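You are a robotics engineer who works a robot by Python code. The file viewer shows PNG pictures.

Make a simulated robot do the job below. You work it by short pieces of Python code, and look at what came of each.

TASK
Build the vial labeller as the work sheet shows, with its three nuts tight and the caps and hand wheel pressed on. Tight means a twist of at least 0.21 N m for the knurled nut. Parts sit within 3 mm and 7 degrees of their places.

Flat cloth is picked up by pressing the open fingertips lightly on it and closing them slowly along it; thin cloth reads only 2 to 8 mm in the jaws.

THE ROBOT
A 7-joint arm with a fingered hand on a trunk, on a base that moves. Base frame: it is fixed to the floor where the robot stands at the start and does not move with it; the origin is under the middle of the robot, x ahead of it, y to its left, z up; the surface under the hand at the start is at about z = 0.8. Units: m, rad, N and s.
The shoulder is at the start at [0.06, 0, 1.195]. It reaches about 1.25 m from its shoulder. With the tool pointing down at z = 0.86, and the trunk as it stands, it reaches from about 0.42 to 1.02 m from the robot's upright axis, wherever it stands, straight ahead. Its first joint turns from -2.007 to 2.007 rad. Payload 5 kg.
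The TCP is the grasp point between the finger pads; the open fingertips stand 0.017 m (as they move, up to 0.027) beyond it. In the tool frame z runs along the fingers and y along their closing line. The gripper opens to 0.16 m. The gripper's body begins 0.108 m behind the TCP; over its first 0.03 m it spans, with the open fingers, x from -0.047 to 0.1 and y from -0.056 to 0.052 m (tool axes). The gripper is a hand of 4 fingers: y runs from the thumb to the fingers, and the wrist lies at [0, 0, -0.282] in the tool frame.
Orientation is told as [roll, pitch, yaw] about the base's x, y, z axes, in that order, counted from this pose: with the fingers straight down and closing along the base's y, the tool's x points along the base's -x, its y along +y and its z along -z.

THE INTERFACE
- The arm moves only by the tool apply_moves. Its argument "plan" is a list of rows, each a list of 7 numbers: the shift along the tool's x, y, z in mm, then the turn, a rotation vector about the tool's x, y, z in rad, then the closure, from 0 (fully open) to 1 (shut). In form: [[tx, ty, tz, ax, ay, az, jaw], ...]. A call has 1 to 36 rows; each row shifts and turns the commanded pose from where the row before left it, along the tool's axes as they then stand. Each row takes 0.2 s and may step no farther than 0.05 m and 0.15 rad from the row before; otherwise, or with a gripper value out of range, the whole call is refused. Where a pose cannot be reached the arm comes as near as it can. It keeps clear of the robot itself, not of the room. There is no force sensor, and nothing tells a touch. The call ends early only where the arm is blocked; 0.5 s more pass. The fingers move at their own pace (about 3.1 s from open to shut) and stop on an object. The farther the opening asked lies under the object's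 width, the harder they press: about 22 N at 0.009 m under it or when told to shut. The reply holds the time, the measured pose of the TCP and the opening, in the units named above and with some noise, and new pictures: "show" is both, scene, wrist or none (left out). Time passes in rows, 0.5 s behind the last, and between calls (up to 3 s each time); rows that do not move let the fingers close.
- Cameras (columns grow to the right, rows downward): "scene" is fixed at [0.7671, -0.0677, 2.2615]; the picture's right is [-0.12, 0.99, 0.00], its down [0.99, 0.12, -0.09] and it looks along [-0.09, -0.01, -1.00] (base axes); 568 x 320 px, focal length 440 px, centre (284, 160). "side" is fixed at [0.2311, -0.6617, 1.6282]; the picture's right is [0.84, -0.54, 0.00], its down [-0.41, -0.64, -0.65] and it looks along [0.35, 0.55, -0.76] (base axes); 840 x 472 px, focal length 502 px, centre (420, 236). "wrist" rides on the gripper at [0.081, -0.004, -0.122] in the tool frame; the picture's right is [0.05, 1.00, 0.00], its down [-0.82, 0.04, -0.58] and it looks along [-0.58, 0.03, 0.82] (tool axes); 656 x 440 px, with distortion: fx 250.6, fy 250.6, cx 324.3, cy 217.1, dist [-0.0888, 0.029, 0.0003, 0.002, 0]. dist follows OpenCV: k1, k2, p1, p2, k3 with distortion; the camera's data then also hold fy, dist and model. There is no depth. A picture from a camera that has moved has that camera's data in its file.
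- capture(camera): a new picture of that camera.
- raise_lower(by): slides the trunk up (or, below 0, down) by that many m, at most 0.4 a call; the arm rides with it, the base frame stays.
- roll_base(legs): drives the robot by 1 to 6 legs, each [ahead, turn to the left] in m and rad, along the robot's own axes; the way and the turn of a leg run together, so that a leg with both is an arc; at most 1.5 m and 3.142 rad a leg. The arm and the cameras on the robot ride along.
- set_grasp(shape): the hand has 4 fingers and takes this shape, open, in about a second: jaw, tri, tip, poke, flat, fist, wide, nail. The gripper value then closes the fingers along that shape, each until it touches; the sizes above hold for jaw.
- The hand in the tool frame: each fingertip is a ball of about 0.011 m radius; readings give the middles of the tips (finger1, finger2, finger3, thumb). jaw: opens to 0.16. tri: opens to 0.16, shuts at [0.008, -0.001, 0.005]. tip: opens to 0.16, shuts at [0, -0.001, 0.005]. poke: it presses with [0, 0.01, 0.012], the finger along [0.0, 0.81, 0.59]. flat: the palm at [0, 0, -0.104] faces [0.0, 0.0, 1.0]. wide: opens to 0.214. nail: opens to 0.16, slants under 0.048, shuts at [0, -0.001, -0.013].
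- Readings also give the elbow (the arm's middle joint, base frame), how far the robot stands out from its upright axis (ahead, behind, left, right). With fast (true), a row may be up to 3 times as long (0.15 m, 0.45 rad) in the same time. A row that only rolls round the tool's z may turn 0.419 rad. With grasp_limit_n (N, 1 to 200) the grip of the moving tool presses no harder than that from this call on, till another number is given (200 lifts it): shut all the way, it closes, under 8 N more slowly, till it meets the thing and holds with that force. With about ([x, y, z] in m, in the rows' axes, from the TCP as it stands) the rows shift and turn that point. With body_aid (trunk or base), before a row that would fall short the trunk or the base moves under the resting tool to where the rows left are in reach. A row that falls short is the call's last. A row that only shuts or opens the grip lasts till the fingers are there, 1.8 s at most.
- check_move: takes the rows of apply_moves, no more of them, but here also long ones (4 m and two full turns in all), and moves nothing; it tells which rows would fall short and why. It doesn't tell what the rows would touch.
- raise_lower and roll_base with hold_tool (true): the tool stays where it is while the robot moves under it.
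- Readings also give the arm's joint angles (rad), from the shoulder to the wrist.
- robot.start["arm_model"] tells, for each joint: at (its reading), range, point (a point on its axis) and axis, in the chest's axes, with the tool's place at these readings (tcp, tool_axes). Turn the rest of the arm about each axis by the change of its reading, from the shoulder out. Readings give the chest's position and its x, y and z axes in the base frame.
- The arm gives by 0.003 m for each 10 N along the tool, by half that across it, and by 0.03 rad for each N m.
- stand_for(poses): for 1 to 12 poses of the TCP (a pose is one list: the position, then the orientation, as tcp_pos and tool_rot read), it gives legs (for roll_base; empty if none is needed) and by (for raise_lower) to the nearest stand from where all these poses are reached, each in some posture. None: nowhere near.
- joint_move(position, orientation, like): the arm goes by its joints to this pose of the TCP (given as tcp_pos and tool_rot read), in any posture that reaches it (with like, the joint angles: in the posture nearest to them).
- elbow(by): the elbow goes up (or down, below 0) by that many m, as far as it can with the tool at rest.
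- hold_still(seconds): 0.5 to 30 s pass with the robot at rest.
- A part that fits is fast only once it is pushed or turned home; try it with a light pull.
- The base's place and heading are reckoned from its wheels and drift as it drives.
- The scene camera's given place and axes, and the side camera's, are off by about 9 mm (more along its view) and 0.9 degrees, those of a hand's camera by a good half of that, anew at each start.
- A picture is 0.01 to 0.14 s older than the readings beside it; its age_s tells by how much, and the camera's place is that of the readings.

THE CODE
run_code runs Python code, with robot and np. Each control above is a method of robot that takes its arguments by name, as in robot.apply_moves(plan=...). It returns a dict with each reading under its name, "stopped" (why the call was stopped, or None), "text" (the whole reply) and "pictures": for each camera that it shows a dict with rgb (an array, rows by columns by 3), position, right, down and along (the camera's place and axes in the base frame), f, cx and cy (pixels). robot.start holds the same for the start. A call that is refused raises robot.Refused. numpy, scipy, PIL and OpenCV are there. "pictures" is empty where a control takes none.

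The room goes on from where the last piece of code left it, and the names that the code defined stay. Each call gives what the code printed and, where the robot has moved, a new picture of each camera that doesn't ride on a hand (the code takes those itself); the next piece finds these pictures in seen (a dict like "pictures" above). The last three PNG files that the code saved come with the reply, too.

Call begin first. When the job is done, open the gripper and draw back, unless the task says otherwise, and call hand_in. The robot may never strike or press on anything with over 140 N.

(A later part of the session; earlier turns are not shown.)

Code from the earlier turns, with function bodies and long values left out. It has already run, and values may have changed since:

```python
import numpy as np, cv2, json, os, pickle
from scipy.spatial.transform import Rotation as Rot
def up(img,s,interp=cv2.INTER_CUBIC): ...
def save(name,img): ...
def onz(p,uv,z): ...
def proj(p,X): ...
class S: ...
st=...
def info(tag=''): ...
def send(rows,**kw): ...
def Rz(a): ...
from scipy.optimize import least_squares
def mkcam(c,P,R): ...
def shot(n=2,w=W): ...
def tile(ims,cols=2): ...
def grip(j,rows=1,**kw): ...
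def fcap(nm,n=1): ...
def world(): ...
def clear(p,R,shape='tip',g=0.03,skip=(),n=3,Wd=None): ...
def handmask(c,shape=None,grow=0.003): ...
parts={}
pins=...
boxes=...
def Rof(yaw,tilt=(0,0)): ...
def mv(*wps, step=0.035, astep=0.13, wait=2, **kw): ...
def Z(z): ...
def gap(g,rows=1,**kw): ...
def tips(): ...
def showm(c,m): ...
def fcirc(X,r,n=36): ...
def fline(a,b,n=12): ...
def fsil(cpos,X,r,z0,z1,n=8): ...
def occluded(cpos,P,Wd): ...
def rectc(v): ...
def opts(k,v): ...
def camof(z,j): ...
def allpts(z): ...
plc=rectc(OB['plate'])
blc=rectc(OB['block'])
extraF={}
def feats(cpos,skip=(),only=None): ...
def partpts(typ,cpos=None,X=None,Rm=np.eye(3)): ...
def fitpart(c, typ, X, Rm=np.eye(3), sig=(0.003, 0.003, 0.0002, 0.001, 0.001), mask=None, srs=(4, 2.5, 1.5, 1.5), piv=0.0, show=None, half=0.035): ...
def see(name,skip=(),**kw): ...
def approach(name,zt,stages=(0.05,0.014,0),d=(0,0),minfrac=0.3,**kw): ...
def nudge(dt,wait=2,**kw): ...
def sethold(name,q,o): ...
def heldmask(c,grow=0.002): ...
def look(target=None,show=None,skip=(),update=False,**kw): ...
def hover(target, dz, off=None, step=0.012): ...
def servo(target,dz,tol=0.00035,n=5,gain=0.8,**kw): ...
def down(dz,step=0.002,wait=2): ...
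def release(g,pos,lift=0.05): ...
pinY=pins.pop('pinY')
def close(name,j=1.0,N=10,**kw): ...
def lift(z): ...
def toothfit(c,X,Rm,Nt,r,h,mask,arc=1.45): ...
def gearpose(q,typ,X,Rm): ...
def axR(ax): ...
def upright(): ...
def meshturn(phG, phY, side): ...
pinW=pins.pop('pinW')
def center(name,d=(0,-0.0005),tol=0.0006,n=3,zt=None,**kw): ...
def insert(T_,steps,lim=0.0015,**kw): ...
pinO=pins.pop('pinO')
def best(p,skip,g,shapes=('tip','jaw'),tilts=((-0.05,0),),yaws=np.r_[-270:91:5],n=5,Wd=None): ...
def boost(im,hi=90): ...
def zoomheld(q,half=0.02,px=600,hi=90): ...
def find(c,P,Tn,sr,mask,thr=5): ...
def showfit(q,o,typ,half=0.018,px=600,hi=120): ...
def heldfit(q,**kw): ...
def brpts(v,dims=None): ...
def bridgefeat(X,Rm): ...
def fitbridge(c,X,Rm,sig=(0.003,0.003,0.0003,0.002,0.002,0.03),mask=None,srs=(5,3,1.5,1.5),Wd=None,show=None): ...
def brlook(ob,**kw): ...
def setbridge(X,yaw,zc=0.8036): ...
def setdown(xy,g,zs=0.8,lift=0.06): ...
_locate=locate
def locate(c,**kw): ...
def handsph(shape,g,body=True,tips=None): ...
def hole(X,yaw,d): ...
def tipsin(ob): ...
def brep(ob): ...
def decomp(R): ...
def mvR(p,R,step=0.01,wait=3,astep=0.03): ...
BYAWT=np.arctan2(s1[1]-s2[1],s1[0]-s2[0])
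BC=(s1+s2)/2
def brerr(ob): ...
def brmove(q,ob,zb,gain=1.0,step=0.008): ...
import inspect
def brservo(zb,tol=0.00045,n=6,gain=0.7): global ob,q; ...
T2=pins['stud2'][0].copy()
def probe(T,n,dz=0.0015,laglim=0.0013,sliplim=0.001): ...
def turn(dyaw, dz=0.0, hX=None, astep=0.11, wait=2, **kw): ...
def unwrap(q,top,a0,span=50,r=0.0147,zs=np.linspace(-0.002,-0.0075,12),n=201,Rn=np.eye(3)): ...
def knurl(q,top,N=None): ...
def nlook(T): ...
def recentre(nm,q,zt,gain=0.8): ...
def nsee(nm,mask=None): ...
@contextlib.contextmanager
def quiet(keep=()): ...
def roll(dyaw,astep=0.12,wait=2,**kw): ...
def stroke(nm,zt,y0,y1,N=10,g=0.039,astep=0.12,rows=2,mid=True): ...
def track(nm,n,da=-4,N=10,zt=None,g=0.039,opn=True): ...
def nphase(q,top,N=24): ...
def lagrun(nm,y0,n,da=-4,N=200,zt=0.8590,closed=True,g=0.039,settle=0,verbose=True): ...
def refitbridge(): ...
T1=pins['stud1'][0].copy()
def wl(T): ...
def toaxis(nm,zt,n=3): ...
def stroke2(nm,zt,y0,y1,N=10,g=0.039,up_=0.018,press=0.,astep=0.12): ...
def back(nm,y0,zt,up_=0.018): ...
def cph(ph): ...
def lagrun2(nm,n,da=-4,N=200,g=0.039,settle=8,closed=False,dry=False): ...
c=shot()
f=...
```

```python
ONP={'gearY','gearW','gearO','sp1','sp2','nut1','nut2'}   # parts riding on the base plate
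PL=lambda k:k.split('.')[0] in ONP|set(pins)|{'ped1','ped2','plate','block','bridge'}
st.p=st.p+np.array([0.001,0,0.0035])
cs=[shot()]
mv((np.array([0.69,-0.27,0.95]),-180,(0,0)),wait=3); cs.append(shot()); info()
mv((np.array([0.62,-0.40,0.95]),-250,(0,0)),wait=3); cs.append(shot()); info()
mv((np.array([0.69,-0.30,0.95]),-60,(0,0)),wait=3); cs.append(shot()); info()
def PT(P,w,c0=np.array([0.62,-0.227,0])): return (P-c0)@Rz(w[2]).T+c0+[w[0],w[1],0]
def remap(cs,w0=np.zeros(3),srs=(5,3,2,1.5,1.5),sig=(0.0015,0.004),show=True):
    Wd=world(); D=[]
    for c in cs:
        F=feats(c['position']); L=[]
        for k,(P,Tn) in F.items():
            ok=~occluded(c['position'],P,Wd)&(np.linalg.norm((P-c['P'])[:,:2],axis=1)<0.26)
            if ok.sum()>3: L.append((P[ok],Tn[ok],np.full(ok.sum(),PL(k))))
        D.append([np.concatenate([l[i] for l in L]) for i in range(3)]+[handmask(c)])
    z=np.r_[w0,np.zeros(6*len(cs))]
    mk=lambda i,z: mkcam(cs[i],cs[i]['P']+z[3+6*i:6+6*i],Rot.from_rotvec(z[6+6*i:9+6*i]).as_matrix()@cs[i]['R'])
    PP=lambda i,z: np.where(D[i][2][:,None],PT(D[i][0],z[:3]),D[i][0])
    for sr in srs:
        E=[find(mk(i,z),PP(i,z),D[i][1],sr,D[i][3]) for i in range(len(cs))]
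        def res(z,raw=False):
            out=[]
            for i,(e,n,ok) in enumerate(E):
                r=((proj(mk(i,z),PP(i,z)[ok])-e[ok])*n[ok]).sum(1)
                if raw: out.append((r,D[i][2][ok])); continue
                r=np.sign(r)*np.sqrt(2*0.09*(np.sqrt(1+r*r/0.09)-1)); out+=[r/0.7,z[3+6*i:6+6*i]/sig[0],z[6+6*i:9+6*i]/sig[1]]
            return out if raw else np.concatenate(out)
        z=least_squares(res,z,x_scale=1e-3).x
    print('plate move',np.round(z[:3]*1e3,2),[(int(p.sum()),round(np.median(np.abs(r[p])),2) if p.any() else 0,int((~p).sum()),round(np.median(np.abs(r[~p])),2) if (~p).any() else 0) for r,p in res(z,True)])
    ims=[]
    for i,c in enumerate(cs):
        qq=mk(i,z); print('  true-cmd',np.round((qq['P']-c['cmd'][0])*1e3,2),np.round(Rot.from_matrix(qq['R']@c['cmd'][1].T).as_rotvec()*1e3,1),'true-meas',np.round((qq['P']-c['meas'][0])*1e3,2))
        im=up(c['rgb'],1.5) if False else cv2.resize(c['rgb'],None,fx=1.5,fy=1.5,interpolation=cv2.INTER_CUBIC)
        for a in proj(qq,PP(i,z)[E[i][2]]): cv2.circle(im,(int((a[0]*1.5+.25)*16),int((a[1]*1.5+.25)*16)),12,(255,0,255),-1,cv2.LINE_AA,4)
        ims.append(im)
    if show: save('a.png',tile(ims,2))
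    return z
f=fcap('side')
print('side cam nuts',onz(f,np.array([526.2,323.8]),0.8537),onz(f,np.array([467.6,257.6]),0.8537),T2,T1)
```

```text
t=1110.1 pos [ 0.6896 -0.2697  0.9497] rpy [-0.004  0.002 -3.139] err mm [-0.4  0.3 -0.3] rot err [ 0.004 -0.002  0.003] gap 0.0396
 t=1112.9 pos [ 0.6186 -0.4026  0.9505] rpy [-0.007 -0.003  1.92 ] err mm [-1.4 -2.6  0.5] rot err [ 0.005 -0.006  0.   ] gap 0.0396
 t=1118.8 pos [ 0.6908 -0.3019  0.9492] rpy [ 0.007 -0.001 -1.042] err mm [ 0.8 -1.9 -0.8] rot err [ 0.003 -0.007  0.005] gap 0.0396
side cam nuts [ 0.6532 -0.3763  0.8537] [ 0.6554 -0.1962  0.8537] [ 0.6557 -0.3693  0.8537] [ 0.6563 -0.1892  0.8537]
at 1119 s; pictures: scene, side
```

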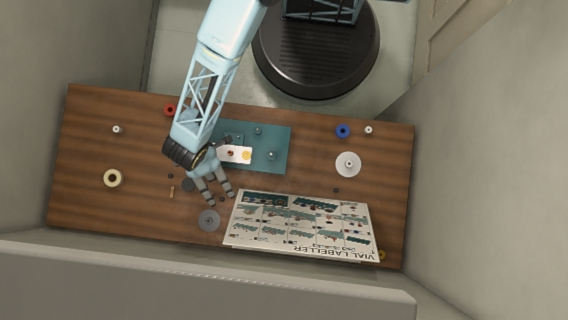

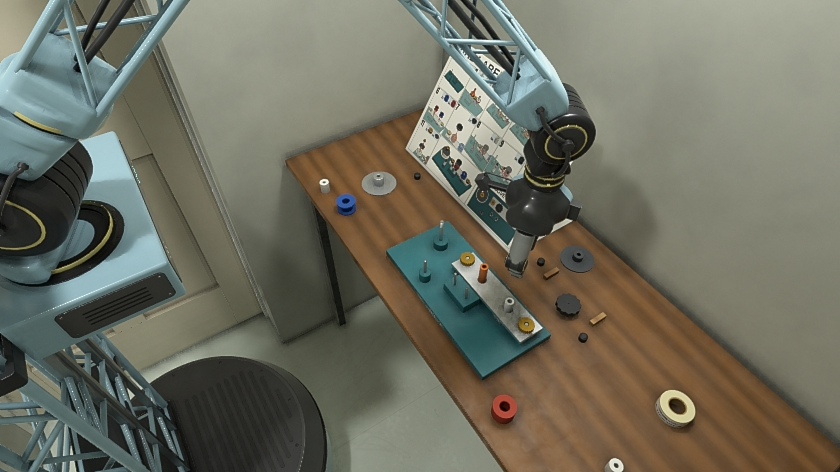

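```python
parts['nut2']=(np.r_[T1[:2],0.8392],'nut')
z=remap(cs[1:],np.array([-0.0015,-0.0068,-0.009]))
```

```text
plate move [-1.71 -6.63 -8.22] [(392, np.float64(0.25), 63, np.float64(0.11)), (360, np.float64(0.3), 122, np.float64(0.15)), (276, np.float64(0.4), 175, np.float64(0.16))]
  true-cmd [-0.41 -1.71 -0.6 ] [2.8 0.4 1.5] true-meas [-0.01 -2.01 -0.3 ]
  true-cmd [-0.13 -1.54 -0.29] [ 5.2 -4.6  1.2] true-meas [ 1.27  1.06 -0.79]
  true-cmd [ 0.34 -2.67 -0.72] [ 5.4 -4.7  3. ] true-meas [-0.46 -0.77  0.08]
at 1119 s; pictures: a.png
```

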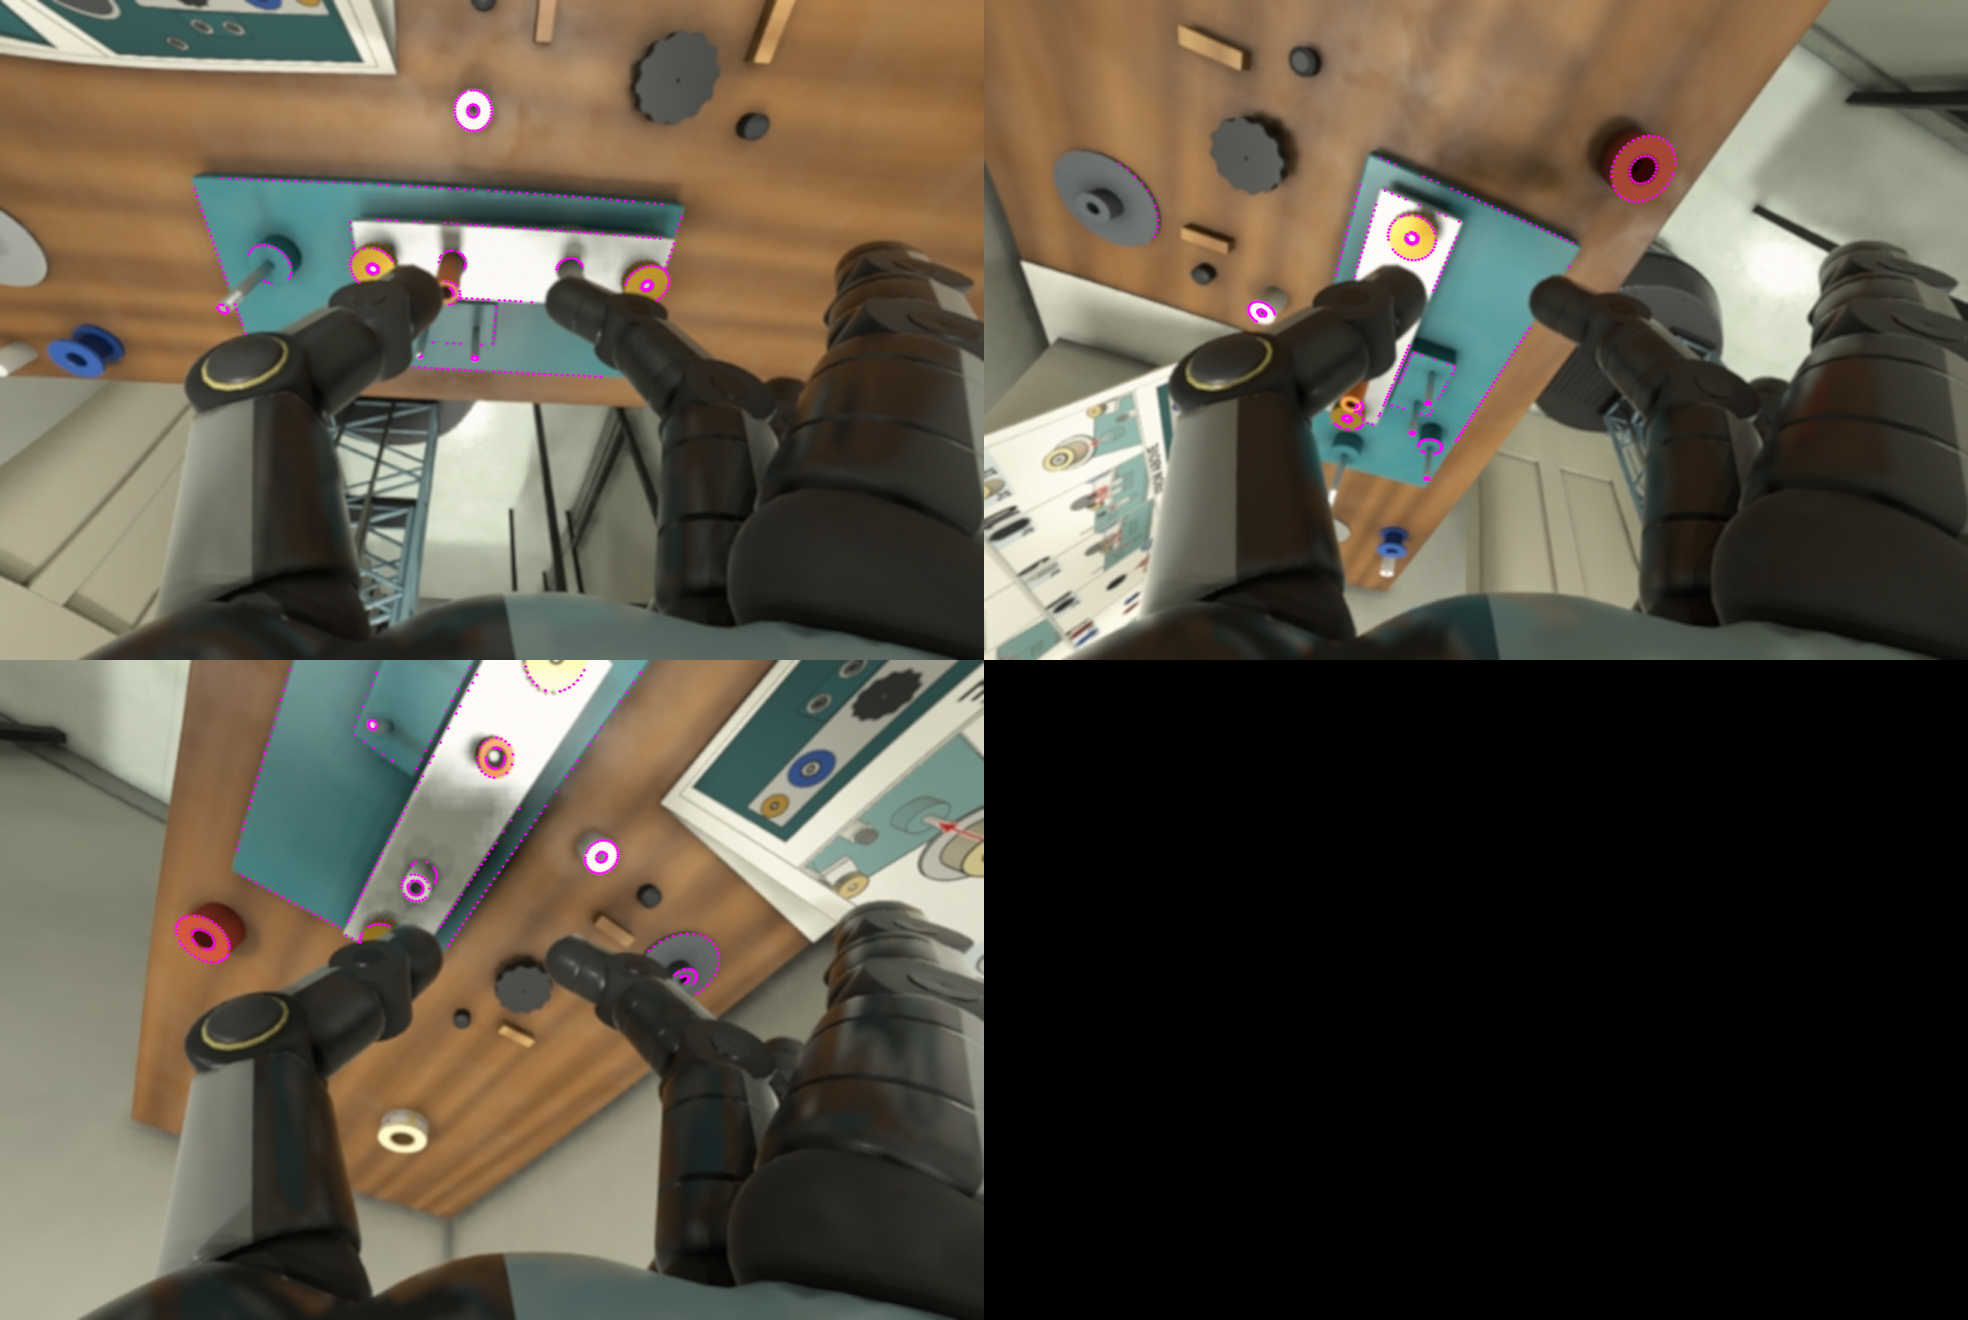

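```python
PW=[np.zeros(3)]
def applyplate(w):
    global plc,blc,pinO,pinW,pinY,BC,BYAWT,T1,T2
    w=np.array(w[:3]); PW.append(w)
    for k in list(parts):
        if k in ONP: parts[k]=(PT(parts[k][0],w),parts[k][1])
    for k in list(pins): pins[k]=(PT(pins[k][0],w),pins[k][1])
    plc=PT(np.array(plc),w); blc=PT(np.array(blc),w)
    for k in('plate','block'): boxes[k]=(PT(boxes[k][0],w),boxes[k][1],Rz(w[2])@boxes[k][2])
    b=boxes['bridge']; setbridge(PT(b[0],w),np.arctan2(b[2][1,0],b[2][0,0])+w[2],zc=b[0][2])
    BC=PT(np.r_[BC[:2],0.8],w); BYAWT+=w[2]; T1=pins['stud1'][0].copy(); T2=pins['stud2'][0].copy()
print(pinO,pinW,np.array(plc),np.array(blc)); PLC0=np.array(plc).copy()
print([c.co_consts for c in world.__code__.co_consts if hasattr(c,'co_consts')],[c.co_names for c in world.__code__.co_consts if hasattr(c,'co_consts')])
applyplate(z)
for c in cs[1:]:
    sv=extraF.pop('bridge'); q=locate(c,skip=('gearW','gearO'),near=0.22); extraF['bridge']=sv
    o=fitbridge(q,boxes['bridge'][0]+[0,0,0.0036],boxes['bridge'][2],sig=(0.001,0.001,0.0002,0.001,0.001,0.01)); brerr(o)
    for nm in('gearW','gearO','nut1','nut2'):
        o=fitpart(q,parts[nm][1],parts[nm][0],sig=(0.002,0.002,0.0003,0.001,0.001)); print('   ',nm,np.round(o['z'][:3]*1e3,2),round(o['frac'],2),o['n'])
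```

```text
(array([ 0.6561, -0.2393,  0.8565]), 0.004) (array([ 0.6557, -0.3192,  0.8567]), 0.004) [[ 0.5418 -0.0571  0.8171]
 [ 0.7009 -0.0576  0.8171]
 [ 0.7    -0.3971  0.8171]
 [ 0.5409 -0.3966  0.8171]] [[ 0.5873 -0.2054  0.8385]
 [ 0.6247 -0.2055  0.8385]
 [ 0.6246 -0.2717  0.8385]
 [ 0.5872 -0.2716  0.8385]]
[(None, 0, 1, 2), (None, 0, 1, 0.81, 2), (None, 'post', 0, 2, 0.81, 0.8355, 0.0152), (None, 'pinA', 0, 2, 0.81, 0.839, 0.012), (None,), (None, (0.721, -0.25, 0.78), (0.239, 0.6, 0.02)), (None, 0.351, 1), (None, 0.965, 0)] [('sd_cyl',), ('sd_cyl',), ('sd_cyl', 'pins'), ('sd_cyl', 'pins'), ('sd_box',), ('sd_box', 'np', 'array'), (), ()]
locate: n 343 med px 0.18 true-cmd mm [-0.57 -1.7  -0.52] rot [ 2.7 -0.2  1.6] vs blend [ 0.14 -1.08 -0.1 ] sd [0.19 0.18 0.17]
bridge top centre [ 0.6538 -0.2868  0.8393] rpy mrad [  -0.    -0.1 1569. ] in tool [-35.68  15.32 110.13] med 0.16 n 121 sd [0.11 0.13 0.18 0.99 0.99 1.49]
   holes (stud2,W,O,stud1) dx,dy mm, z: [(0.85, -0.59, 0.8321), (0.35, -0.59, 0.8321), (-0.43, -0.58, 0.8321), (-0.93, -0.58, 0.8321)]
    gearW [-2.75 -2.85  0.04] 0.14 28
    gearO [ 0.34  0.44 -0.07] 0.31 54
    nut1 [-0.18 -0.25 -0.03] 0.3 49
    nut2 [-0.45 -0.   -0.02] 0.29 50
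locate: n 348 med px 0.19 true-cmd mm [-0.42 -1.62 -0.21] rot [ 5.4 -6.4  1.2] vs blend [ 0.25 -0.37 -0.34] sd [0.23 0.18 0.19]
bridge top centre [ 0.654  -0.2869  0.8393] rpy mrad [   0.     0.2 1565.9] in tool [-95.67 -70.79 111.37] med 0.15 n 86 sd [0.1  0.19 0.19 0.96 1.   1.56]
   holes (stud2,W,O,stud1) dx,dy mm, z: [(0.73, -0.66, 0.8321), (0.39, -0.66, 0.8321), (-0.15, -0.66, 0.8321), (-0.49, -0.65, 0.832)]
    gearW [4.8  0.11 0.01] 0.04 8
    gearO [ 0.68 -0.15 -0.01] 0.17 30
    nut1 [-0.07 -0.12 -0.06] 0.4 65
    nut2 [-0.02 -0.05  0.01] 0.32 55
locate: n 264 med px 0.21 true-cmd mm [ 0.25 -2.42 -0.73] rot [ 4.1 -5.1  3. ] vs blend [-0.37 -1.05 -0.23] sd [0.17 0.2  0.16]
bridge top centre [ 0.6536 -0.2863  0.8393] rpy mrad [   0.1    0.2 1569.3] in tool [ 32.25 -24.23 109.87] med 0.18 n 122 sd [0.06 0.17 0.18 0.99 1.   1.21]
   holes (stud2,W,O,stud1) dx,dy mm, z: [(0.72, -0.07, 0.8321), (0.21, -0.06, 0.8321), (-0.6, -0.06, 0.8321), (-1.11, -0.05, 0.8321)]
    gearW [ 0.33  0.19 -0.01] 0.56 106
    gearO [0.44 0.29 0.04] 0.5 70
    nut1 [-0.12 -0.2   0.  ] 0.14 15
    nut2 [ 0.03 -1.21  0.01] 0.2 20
at 1119 s; pictures: none, as the robot has not moved
```

```python
setbridge(np.array([0.6538,-0.2867]),1.5682,zc=0.8357)
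for nm in('gearW','gearO'): parts[nm]=(parts[nm][0]+[0.0004,0.00025,0],nm)
def tighten(nm,n,da=-4,N=200,g=0.039,settle=5,lim=3.0):
    L=[]
    def rec():
        q,o=nsee(nm); d=(q['P']-st.p); ax=q['R'].T@(np.r_[parts[nm][0][:2],q['P'][2]-0.005]-q['P'])*1e3
        L.append((np.degrees(st.yaw),Rot.from_matrix(q['R']@st.R.T).as_rotvec()[2]*1e3,cph(o['ph']),ax[0],ax[1],(st.R.T@d*1e3)[2],st.r['finger_gap']*1e3,q['P'][2])); return q
    with quiet(('!!',)):
        q=rec(); grip(1.0,3,grasp_limit_n=N)
        if settle: grip(1.0,settle)
        q=rec()
        for i in range(n):
            roll(da,wait=2); q=rec()
            if st.r['finger_gap']<0.015 or abs(L[-1][3])>lim or L[1][5]-L[-1][5]>3: print('!! stop early'); break
        gap(g,1); q=rec()
    L=np.array(L); ph=np.unwrap(L[:,2],period=15)-L[0,2]
    print('yaw',L[0,0].round(),L[-1,0].round(),'rz',np.round(L[:,1],1).tolist(),'extra %.1f'%(L[3:-1,1].mean()-L[[0,-1],1].mean()) if len(L)>4 else ''); print('   nut',np.round(ph,1).tolist()); print('   ax x',np.round(L[:,3],1).tolist(),'z %.4f'%L[1,7],'gap %.1f %.1f'%(L[1,6],L[-2,6]))
    return L,ph,q
Wd=world(); print([(yw,)+tuple(clear(np.r_[T1[:2],0.858],Rof(np.radians(yw),(0,0)),'tip',0.039,('stud1','bridge','sp1','nut2'),1,Wd)[0]) for yw in range(-110,-156,-5)])
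mv((np.r_[T1[:2],0.93],-121,(0,0)),wait=2)
with quiet(): mv((Z(0.875),None,None,0.015),wait=2); q,o=toaxis('nut2',0.8580,4)
print(q['P'],q['P']-st.p,o['X'],o['ph'])
L,ph,q=tighten('nut2',6)
```

```text
[(-110, 0.6, 'sheet'), (-115, 5.2, 'sheet'), (-120, 14.1, 'sheet'), (-125, 17.4, 'gearO.0'), (-130, 16.0, 'gearO.0'), (-135, 14.8, 'gearO.0'), (-140, 12.3, 'gearO.1'), (-145, 8.6, 'gearO.1'), (-150, 4.8, 'gearO.1'), (-155, 0.7, 'gearO.1')]
[ 0.6551 -0.1974  0.8584] [-0.0011 -0.0022 -0.0001] [ 0.6548 -0.1961  0.8395] [(np.float64(8.0), np.float64(33.0)), (np.float64(8.7), np.float64(10.0)), (np.float64(8.0), np.float64(107.0))]
yaw -121.0 -145.0 rz [5.8, 3.9, 4.9, 9.9, 7.6, 15.2, 13.0, 6.6, 2.2] extra 6.4
   nut [0.0, 0.6, 0.8, 1.2, 1.1, 0.6, 0.8, 0.5, 0.5]
   ax x [1.0, 1.0, 0.9, 1.0, 0.8, 0.6, 1.5, 2.6, -0.1] z 0.8583 gap 18.2 17.8
at 1133 s; pictures: scene, side
```

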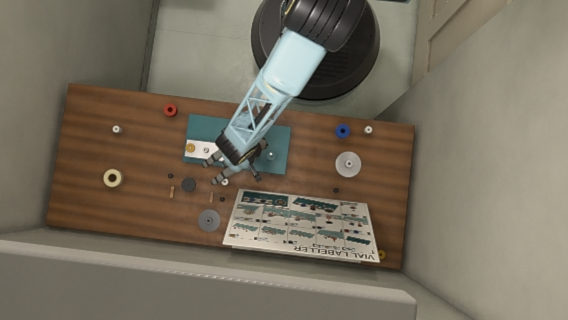

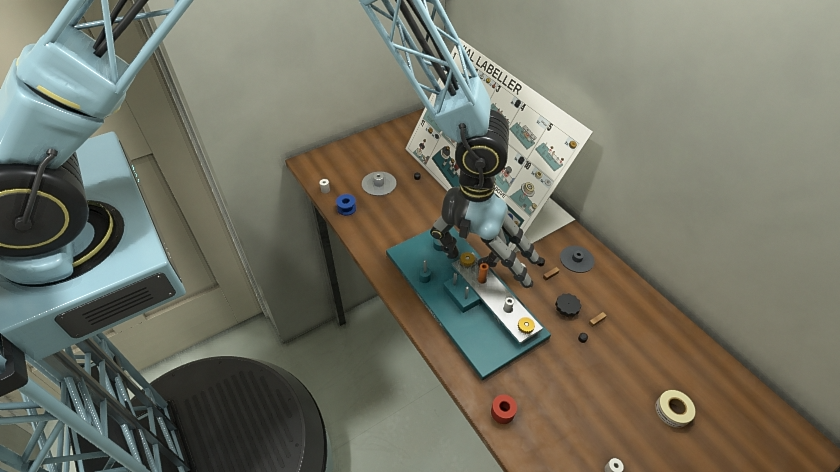

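```python
for i in range(2):
    q,o=back('nut2',-119,0.8578,up_=0); L,ph,q=tighten('nut2',6)
mv((st.p+[0,0,0.012],None,None,0.006),Z(0.93),(np.r_[T2[:2],0.93],-70),wait=2)
with quiet(): mv((Z(0.875),None,None,0.015),wait=2); q,o=toaxis('nut1',0.8580,4)
print(q['P'],q['P']-st.p,o['X'],o['ph'])
L,ph,q=tighten('nut1',10)
```

```text
at z 0.8586 lag 0.08 nut bottom 0.8394 [(np.float64(9.1), np.float64(30.0)), (np.float64(9.2), np.float64(7.0)), (np.float64(8.5), np.float64(104.0))]
yaw -119.0 -143.0 rz [5.6, 2.6, 4.8, 6.6, 13.6, 12.3, 15.8, 5.3, 0.9] extra 7.5
   nut [0.0, 3.1, 3.1, 2.9, 2.7, 2.5, 2.5, 2.5, 3.1]
   ax x [0.9, 0.5, 0.4, 0.4, 0.3, 0.1, -0.5, 2.4, 0.3] z 0.8583 gap 18.2 17.4
at z 0.8580 lag 0.23 nut bottom 0.8394 [(np.float64(11.8), np.float64(32.0)), (np.float64(12.0), np.float64(3.0)), (np.float64(11.7), np.float64(112.0))]
!! stop early
yaw -119.0 -143.0 rz [4.3, 4.0, 5.8, 8.9, 6.0, 5.1, 4.6, 2.2, -0.2] extra 3.3
   nut [0.0, 4.7, 5.0, 3.9, 1.6, 0.2, -3.5, -5.9, -7.0]
   ax x [-0.2, -0.2, -0.1, -0.4, -0.3, -0.2, -0.1, -3.1, -0.1] z 0.8580 gap 16.9 16.4
[ 0.6529 -0.3763  0.858 ] [-0.0002 -0.0024 -0.0005] [ 0.6528 -0.3763  0.8394] [(np.float64(1.4), np.float64(55.0)), (np.float64(1.9), np.float64(57.0)), (np.float64(1.6), np.float64(23.0))]
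yaw -70.0 -110.0 rz [-0.7, -2.3, 6.6, 7.6, 13.4, 10.8, 10.0, 7.0, 0.4, -0.3, 4.8, 10.8, 5.2] extra 4.9
   nut [0.0, 0.7, 0.1, 0.4, -0.5, -0.1, 0.3, -0.5, -0.4, -0.3, -0.2, -0.6, -0.3]
   ax x [0.1, 0.2, 0.2, 0.2, -0.1, 0.1, 1.8, 2.0, 2.9, 1.1, 1.0, 0.1, -0.7] z 0.8578 gap 21.1 21.3
at 1173 s; pictures: scene, side
```

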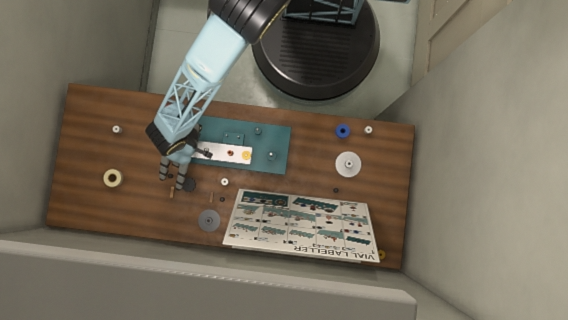

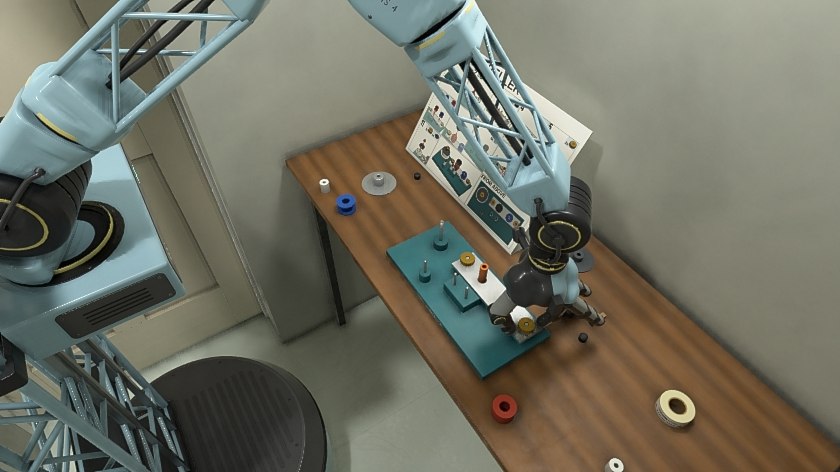

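```python
def touchdown(nm,pre=0.0012,n=8):
    with quiet():
        q,o=nsee(nm); l0=(q['P']-st.p)[2]
        for i in range(n):
            down(0.0008,wait=2); q,o=nsee(nm); lag=(q['P']-st.p)[2]-l0
            if lag>pre: break
    print('down at z %.4f lag %.2f'%(q['P'][2],lag*1e3)); return q,o
def tighten(nm,n,da=-4,N=200,g=0.035,stages=(0.029,0.024,0.019,0.013),lim=3.0,settle=5):
    L=[]
    def rec():
        q,o=nsee(nm); d=(q['P']-st.p); ax=q['R'].T@(np.r_[parts[nm][0][:2],q['P'][2]-0.005]-q['P'])*1e3
        L.append((np.degrees(st.yaw),Rot.from_matrix(q['R']@st.R.T).as_rotvec()[2]*1e3,cph(o['ph']),ax[0],ax[1],(st.R.T@d*1e3)[2],st.r['finger_gap']*1e3,q['P'][2])); return q
    with quiet(('!!',)):
        q=rec()
        for g_ in stages: gap(g_,2,grasp_limit_n=N); q=rec()
        if settle: grip(st.jaw,settle)
        k=len(L)
        for i in range(n):
            roll(da,wait=2); q=rec()
            if st.r['finger_gap']<0.015 or abs(L[-1][3])>lim or L[k-1][5]-L[-1][5]>3: print('!! stop early'); break
        gap(g,1); q=rec()
    L=np.array(L); ph=np.unwrap(L[:,2],period=15)-L[0,2]; r_=lambda a,d=1:str(np.round(a[:k],d).tolist())+' | '+str(np.round(a[k:],d).tolist())
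    print('yaw',L[0,0].round(),L[-1,0].round(),'rz',r_(L[:,1])); print('   nut',r_(ph)); print('   ax x',r_(L[:,3])); print('   gap',r_(L[:,6])); print('   z',r_(L[:,7],4))
    return L,ph,q
mv((st.p+[0,0,0.012],None,None,0.006),Z(0.93),(np.r_[T1[:2],0.93],-119),wait=2)
with quiet(): mv((Z(0.875),None,None,0.015),wait=2); q,o=toaxis('nut2',0.8590,4)
gap(0.035,1); q,o=touchdown('nut2')
L,ph,q=tighten('nut2',7)
```

```text
down at z 0.8579 lag 1.87
!! stop early
Traceback (most recent call last):
  File "code146", line 28, in <module>
    L,ph,q=tighten('nut2',7)
           ~~~~~~~^^^^^^^^^^
  File "code146", line 21, in tighten
    gap(g,1); q=rec()
    ~~~^^^^^
  File "code24", line 22, in gap
    def gap(g,rows=1,**kw): return grip(float(np.clip(1-g/0.16,0,1)),rows,**kw)
                                   ~~~~^^^^^^^^^^^^^^^^^^^^^^^^^^^^^^^^^^^^^^^^
  File "code19", line 4, in grip
    return send([[0,0,0,0,0,0,float(j)]]*rows,**kw)
RuntimeError: stopped
at 1199 s; pictures: scene, side
```

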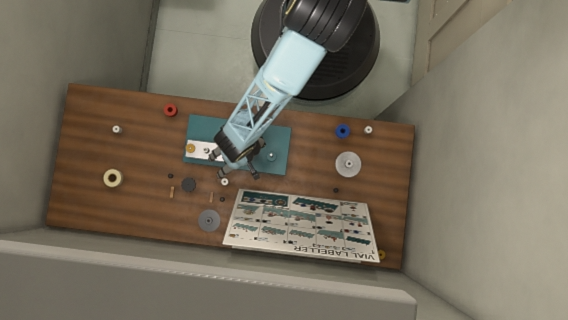

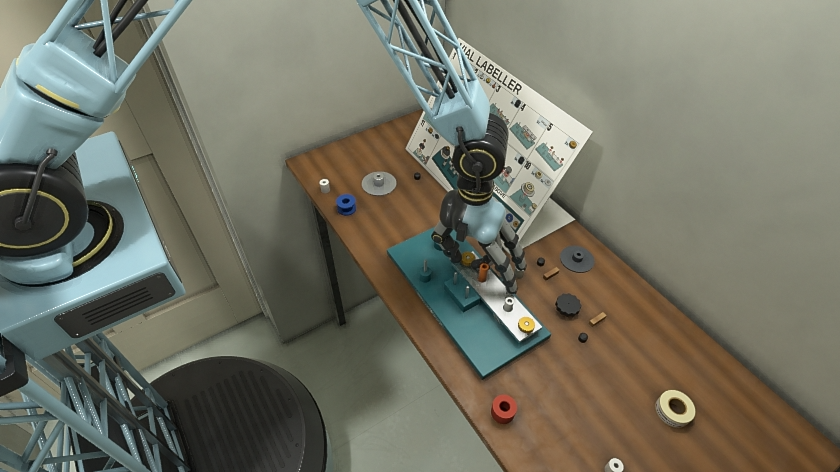

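```python
print(st.r['text']); print(np.degrees(st.yaw),st.jaw,tips())
c=shot(); save('a.png',up(c['rgb'],2)); f=fcap('side'); save('b.png',up(f['rgb'][190:390,370:570],5))
print(len(st.shots))
for c_ in st.shots[-16:]:
    print(c_['id'],np.round(c_['cmd'][0],4),np.round(c_['meas'][0],4),np.round(Rot.from_matrix(c_['meas'][1]@c_['cmd'][1].T).as_rotvec()*1e3),np.round(np.array(c_['tips'])*1e3,1)[[1,3,2]].tolist())
```

```text
time_s: 1198.7
tcp_pos: [0.6483, -0.2, 0.8582]
tool_rot: [-0.004, -0.005, -2.561]
finger_gap: 0.0231
shape: tip
fingertips: [[0.0302, 0.1005, 0.0023], [-0.0005, 0.0194, 0.005], [-0.0295, 0.1003, 0.0025], [0.0007, -0.0221, 0.0032]]
joint angles: [0.04, 0.792, -0.372, 1.911, 0.525, 0.543, 0.222]
elbow: [0.4428, -0.031, 1.5174]
joints allow a turn about the tool's z of: [3.316, -4.538]
trunk travel left (down, up): [-0.55, 0.44]
robot x, y, heading: [-0.0005, 0.0012, -0.003]
stands out: [0.744, 0.31, 0.35, 0.35]
chest position: [-0.0001, 0.0001, 1.1949]
chest axes: [[1.0, 0.002, -0.0001], [-0.002, 1.0, -0.0002], [0.0001, 0.0002, 1.0]]
stopped in row 1: the arm was blocked; the commanded pose is now the measured one
-147.0 0.78125 [[30.2, 100.5, 2.3], [-0.5, 19.4, 5.0], [-29.5, 100.3, 2.5], [0.7, -22.1, 3.2]]
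593
577 [ 0.6561 -0.1948  0.8573] [ 0.6556 -0.1956  0.8572] [-1. -3.  1.] [[0.4, 28.0, 5.6], [-0.9, -30.1, 3.4], [-30.4, 118.8, -10.2]]
578 [ 0.6561 -0.1948  0.8565] [ 0.6558 -0.1957  0.8571] [-1. -3.  1.] [[0.7, 29.1, 6.7], [-0.9, -30.1, 3.4], [-30.4, 118.8, -10.2]]
579 [ 0.6561 -0.1948  0.8565] [ 0.6558 -0.1957  0.8571] [-1. -3.  1.] [[0.7, 29.1, 6.7], [-0.9, -30.1, 3.4], [-30.4, 118.8, -10.2]]
580 [ 0.6561 -0.1948  0.8565] [ 0.6552 -0.1951  0.8572] [ 1. -0.  1.] [[0.1, 21.6, 5.5], [0.1, -24.6, 2.6], [-30.5, 106.2, -1.9]]
581 [ 0.6561 -0.1948  0.8565] [ 0.6559 -0.1966  0.8565] [ 0. -0. -0.] [[-0.6, 22.3, 6.6], [0.1, -25.2, 4.0], [-29.2, 118.5, -8.9]]
582 [ 0.6561 -0.1948  0.8565] [ 0.6552 -0.1952  0.8576] [-1. -2.  2.] [[-0.2, 18.1, 5.0], [0.1, -21.9, 2.6], [-30.9, 95.2, 4.1]]
583 [ 0.6561 -0.1948  0.8565] [ 0.6537 -0.1967  0.8586] [-1.  0. -0.] [[0.3, 19.0, 5.2], [0.0, -19.8, 3.2], [-29.6, 95.9, 4.4]]
584 [ 0.6561 -0.1948  0.8565] [ 0.6548 -0.197   0.8579] [-2.  1.  7.] [[0.3, 19.0, 5.2], [-0.4, -21.0, 3.6], [-30.0, 95.2, 3.9]]
585 [ 0.6561 -0.1948  0.8565] [ 0.6541 -0.1954  0.8575] [ 2. -1.  8.] [[-0.1, 18.7, 4.6], [-0.4, -21.0, 3.6], [-30.0, 95.2, 3.9]]
586 [ 0.6561 -0.1948  0.8565] [ 0.6544 -0.1953  0.8578] [2. 7. 8.] [[0.3, 17.9, 5.1], [-0.4, -21.0, 3.6], [-30.0, 95.2, 3.9]]
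587 [ 0.6561 -0.1948  0.8565] [ 0.6543 -0.1979  0.8586] [ 4. -1.  5.] [[0.3, 17.9, 5.1], [-0.4, -21.0, 3.6], [-30.0, 95.2, 3.9]]
588 [ 0.6561 -0.1948  0.8565] [ 0.6552 -0.1949  0.8585] [ 7. -2.  6.] [[0.3, 17.9, 5.1], [-0.4, -21.0, 3.6], [-30.0, 95.2, 3.9]]
589 [ 0.6561 -0.1948  0.8565] [ 0.6547 -0.1957  0.8569] [ 6. -3. 11.] [[0.4, 19.0, 4.6], [-0.4, -21.0, 3.6], [-30.0, 95.2, 3.9]]
590 [ 0.6561 -0.1948  0.8565] [ 0.6497 -0.1995  0.858 ] [0. 4. 4.] [[-0.2, 16.9, 4.3], [-0.3, -19.7, 2.4], [-30.0, 95.2, 3.9]]
591 [ 0.6483 -0.2     0.8582] [ 0.6483 -0.2     0.8582] [0. 0. 0.] [[-0.5, 19.4, 5.0], [0.7, -22.1, 3.2], [-29.5, 100.3, 2.5]]
592 [ 0.6483 -0.2     0.8582] [ 0.6483 -0.2     0.8582] [0. 0. 0.] [[-0.5, 19.4, 5.0], [0.7, -22.1, 3.2], [-29.5, 100.3, 2.5]]
at 1199 s; pictures: a.png, b.png
```

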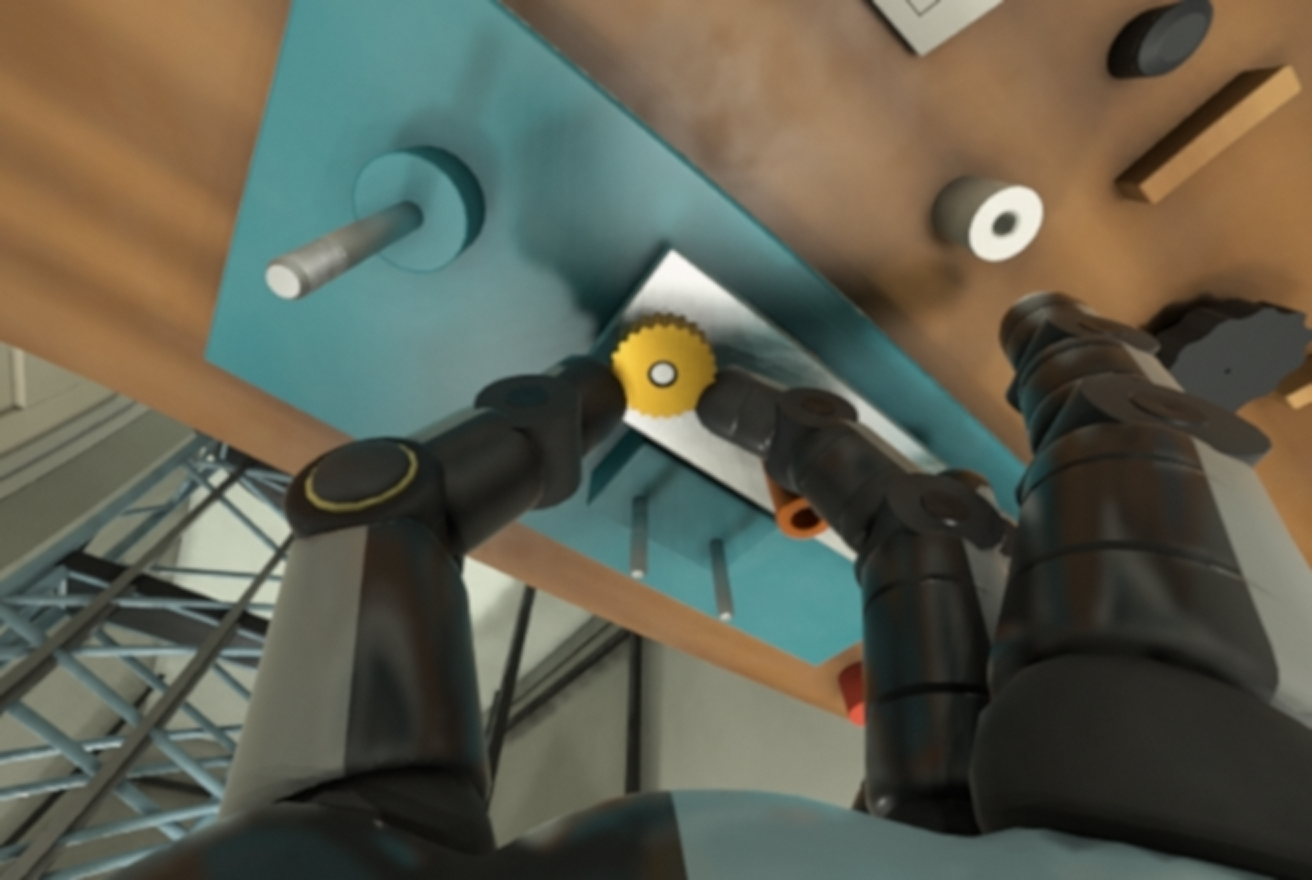

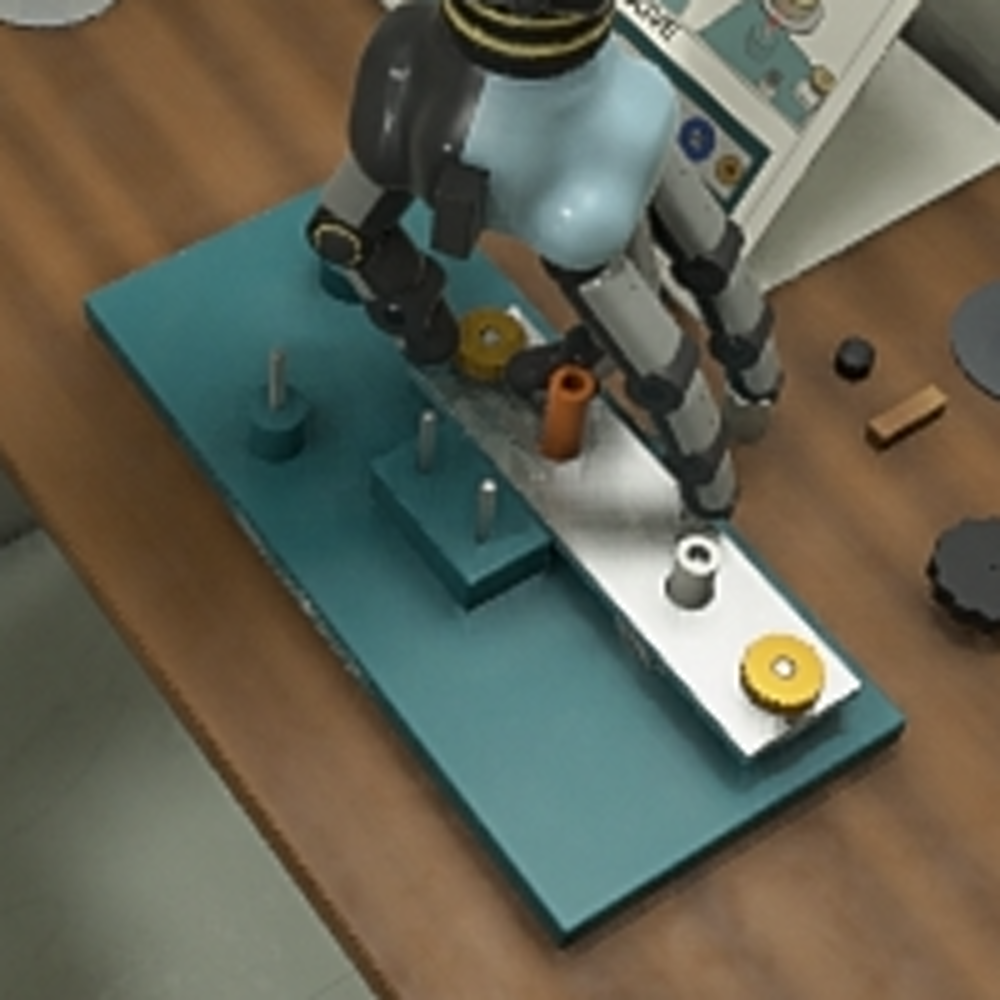

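```python
run=st.shots[-14:-2]
gap(0.034,2); nudge([6.5,0,0]); mv((st.p+[0,0,0.012],None,None,0.004),wait=2); gap(0.039,1); info()
for c_ in run:
    with quiet():
        q=locate(c_,skip=('nut2',),only=set(pins)|{'ped1','ped2','plate','block'}); o=fitpart(q,'nut',parts['nut2'][0],sig=(0.0005,0.0005,0.0005,0.001,0.001))
    ph=nphase(q,o['X']+[0,0,0.0146]); print(c_['id'],'yaw %.0f'%np.degrees(np.arctan2(-c_['cmd'][1][0,1],c_['cmd'][1][1,1])),'rz %.1f'%(Rot.from_matrix(q['R']@c_['cmd'][1].T).as_rotvec()[2]*1e3),'ph %.1f'%cph(ph),np.round(q['R'].T@(o['X']+[0,0,0.0146]-q['P'])*1e3,1),[tuple(map(float,a)) for a in ph])
```

```text
t=1203.3 pos [ 0.6538 -0.1973  0.8714] rpy [-0.001  0.008 -2.568] err mm [ 0.1 -0.9  1.2] rot err [ 0.005 -0.006 -0.002] gap 0.0374
579 yaw -119 rz 2.5 ph 5.5 [-0.1 -1.1  4. ] [(5.1, 38.0), (5.4, 13.0), (5.6, 96.0)]
580 yaw -119 rz 1.7 ph 12.5 [-0.3 -0.7  4.2] [(14.5, 34.0), (11.9, 18.0), (12.3, 96.0)]
581 yaw -119 rz 2.5 ph 2.3 [-0.7 -0.7  3.9] [(3.1, 42.0), (1.9, 31.0), (2.2, 88.0)]
582 yaw -119 rz 3.0 ph 13.4 [-1.3 -0.5  3.6] [(0.7, 32.0), (13.0, 33.0), (13.2, 82.0)]
583 yaw -119 rz 2.1 ph 0.8 [ 0.1 -0.7  3.7] [(4.0, 29.0), (0.2, 35.0), (0.5, 67.0)]
584 yaw -123 rz 8.0 ph 5.9 [ 1.1 -0.7  3.7] [(7.8, 53.0), (5.0, 43.0), (5.1, 67.0)]
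585 yaw -127 rz 7.3 ph 1.5 [ 0.7 -0.9  3.5] [(6.1, 59.0), (0.2, 46.0), (0.4, 69.0)]
586 yaw -131 rz 8.5 ph 14.6 [ 0.8 -0.5  3.9] [(1.9, 77.0), (13.3, 49.0), (13.8, 106.0)]
587 yaw -135 rz 5.1 ph 7.3 [ 2.3 -0.1  3.6] [(6.4, 82.0), (5.8, 7.0), (7.7, 121.0)]
588 yaw -139 rz 8.5 ph 7.4 [ 0.  -0.   4.1] [(5.3, 103.0), (8.4, 20.0), (8.0, 173.0)]
589 yaw -143 rz 10.7 ph 2.9 [ 0.2 -0.   3.5] [(4.1, 120.0), (2.7, 31.0), (2.5, 219.0)]
590 yaw -147 rz 2.0 ph 4.5 [ 7.4 -1.4  4. ] [(8.6, 115.0), (4.5, 109.0), (4.1, 266.0)]
at 1203 s; pictures: scene, side
```

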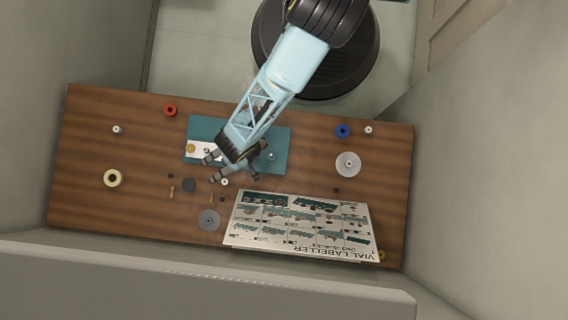

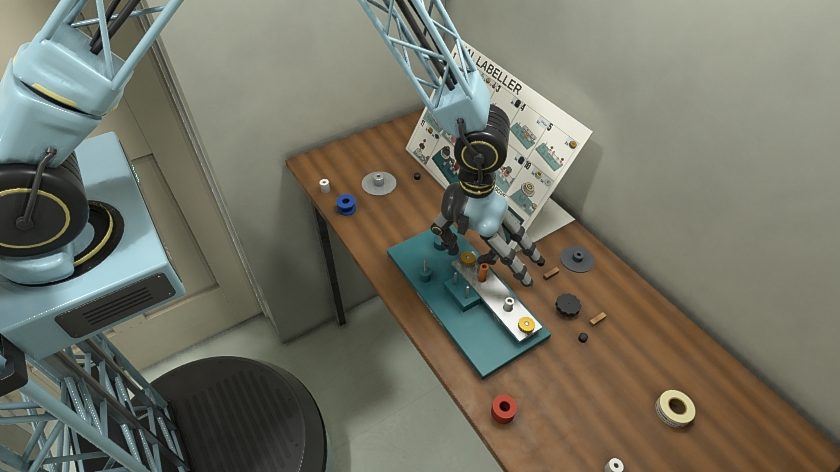

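```python
mv(Z(0.94),wait=2); cs=[shot()]
mv((np.array([0.69,-0.30,0.95]),-60,(0,0)),wait=3); cs.append(shot())
mv((np.array([0.68,-0.29,0.95]),-180,(0,0)),wait=3); cs.append(shot())
sv=extraF.pop('bridge'); z=remap(cs); extraF['bridge']=sv
applyplate(z)
for c in cs:
    sv=extraF.pop('bridge'); q=locate(c,skip=('gearW','gearO'),near=0.22); extraF['bridge']=sv
    o=fitbridge(q,boxes['bridge'][0]+[0,0,0.0036],boxes['bridge'][2],sig=(0.001,0.001,0.0003,0.003,0.003,0.01))
    for nm in('nut1','nut2'):
        o=fitpart(q,parts[nm][1],parts[nm][0],sig=(0.0003,0.0003,0.002,0.001,0.001)); print('   ',nm,np.round(o['X'],4),np.round(o['z'][:3]*1e3,2),round(o['frac'],2),o['n'])
```

```text
plate move [ 1.4   0.52 -3.25] [(282, np.float64(0.23), 74, np.float64(0.12)), (203, np.float64(0.36), 189, np.float64(0.17)), (304, np.float64(0.21), 63, np.float64(0.12))]
  true-cmd [ 0.16 -2.26  0.4 ] [ 6.  -5.2 -6.1] true-meas [-0.11 -1.99  0.4 ]
  true-cmd [ 0.7  -2.66  0.55] [ 5.8  1.2 -5. ] true-meas [0.7  1.04 0.05]
  true-cmd [ 0.49 -1.81 -0.36] [ 1.6 -7.5 -3.9] true-meas [ 0.19 -1.21  0.14]
locate: n 341 med px 0.20 true-cmd mm [ 0.15 -2.21  0.39] rot [ 5.7 -5.3 -5.9] vs blend [ 0.09 -1.38  0.42] sd [0.15 0.15 0.13]
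bridge top centre [ 0.6548 -0.2852  0.8391] rpy mrad [   0.    -0.2 1564. ] in tool [-46.65  73.55 100.79] med 0.09 n 103 sd [0.09 0.15 0.26 2.7  2.93 1.43]
    nut1 [ 0.6537 -0.3758  0.8404] [0. 0. 0.] 0.0 0
    nut2 [ 0.6564 -0.1957  0.8383] [ 0.01  0.05 -0.65] 0.32 53
locate: n 272 med px 0.23 true-cmd mm [-0.11 -2.57  0.59] rot [ 4.3 -2.6 -4.2] vs blend [-0.2  -0.72  0.63] sd [0.18 0.21 0.16]
bridge top centre [ 0.6548 -0.2843  0.8391] rpy mrad [   0.4    1.6 1565.1] in tool [ 33.02 -21.88 111.5 ] med 0.17 n 136 sd [0.06 0.13 0.25 2.76 2.98 1.2 ]
    nut1 [ 0.6538 -0.3758  0.8394] [ 0.07  0.03 -1.  ] 0.15 15
    nut2 [ 0.6566 -0.1962  0.8378] [ 0.19 -0.42 -1.16] 0.14 23
locate: n 326 med px 0.19 true-cmd mm [ 0.5  -1.73 -0.28] rot [ 0.8 -7.5 -3.8] vs blend [ 0.3  -0.96 -0.06] sd [0.2  0.22 0.19]
bridge top centre [ 0.6548 -0.2849  0.8392] rpy mrad [   0.    -0.  1565.1] in tool [-26.54  -6.62 110.35] med 0.16 n 137 sd [0.11 0.12 0.23 2.64 2.81 1.65]
    nut1 [ 0.6536 -0.3758  0.8399] [-0.08  0.05 -0.44] 0.34 53
    nut2 [ 0.6564 -0.1956  0.8393] [-0.01  0.16  0.37] 0.4 61
at 1212 s; pictures: scene, side, a.png
```

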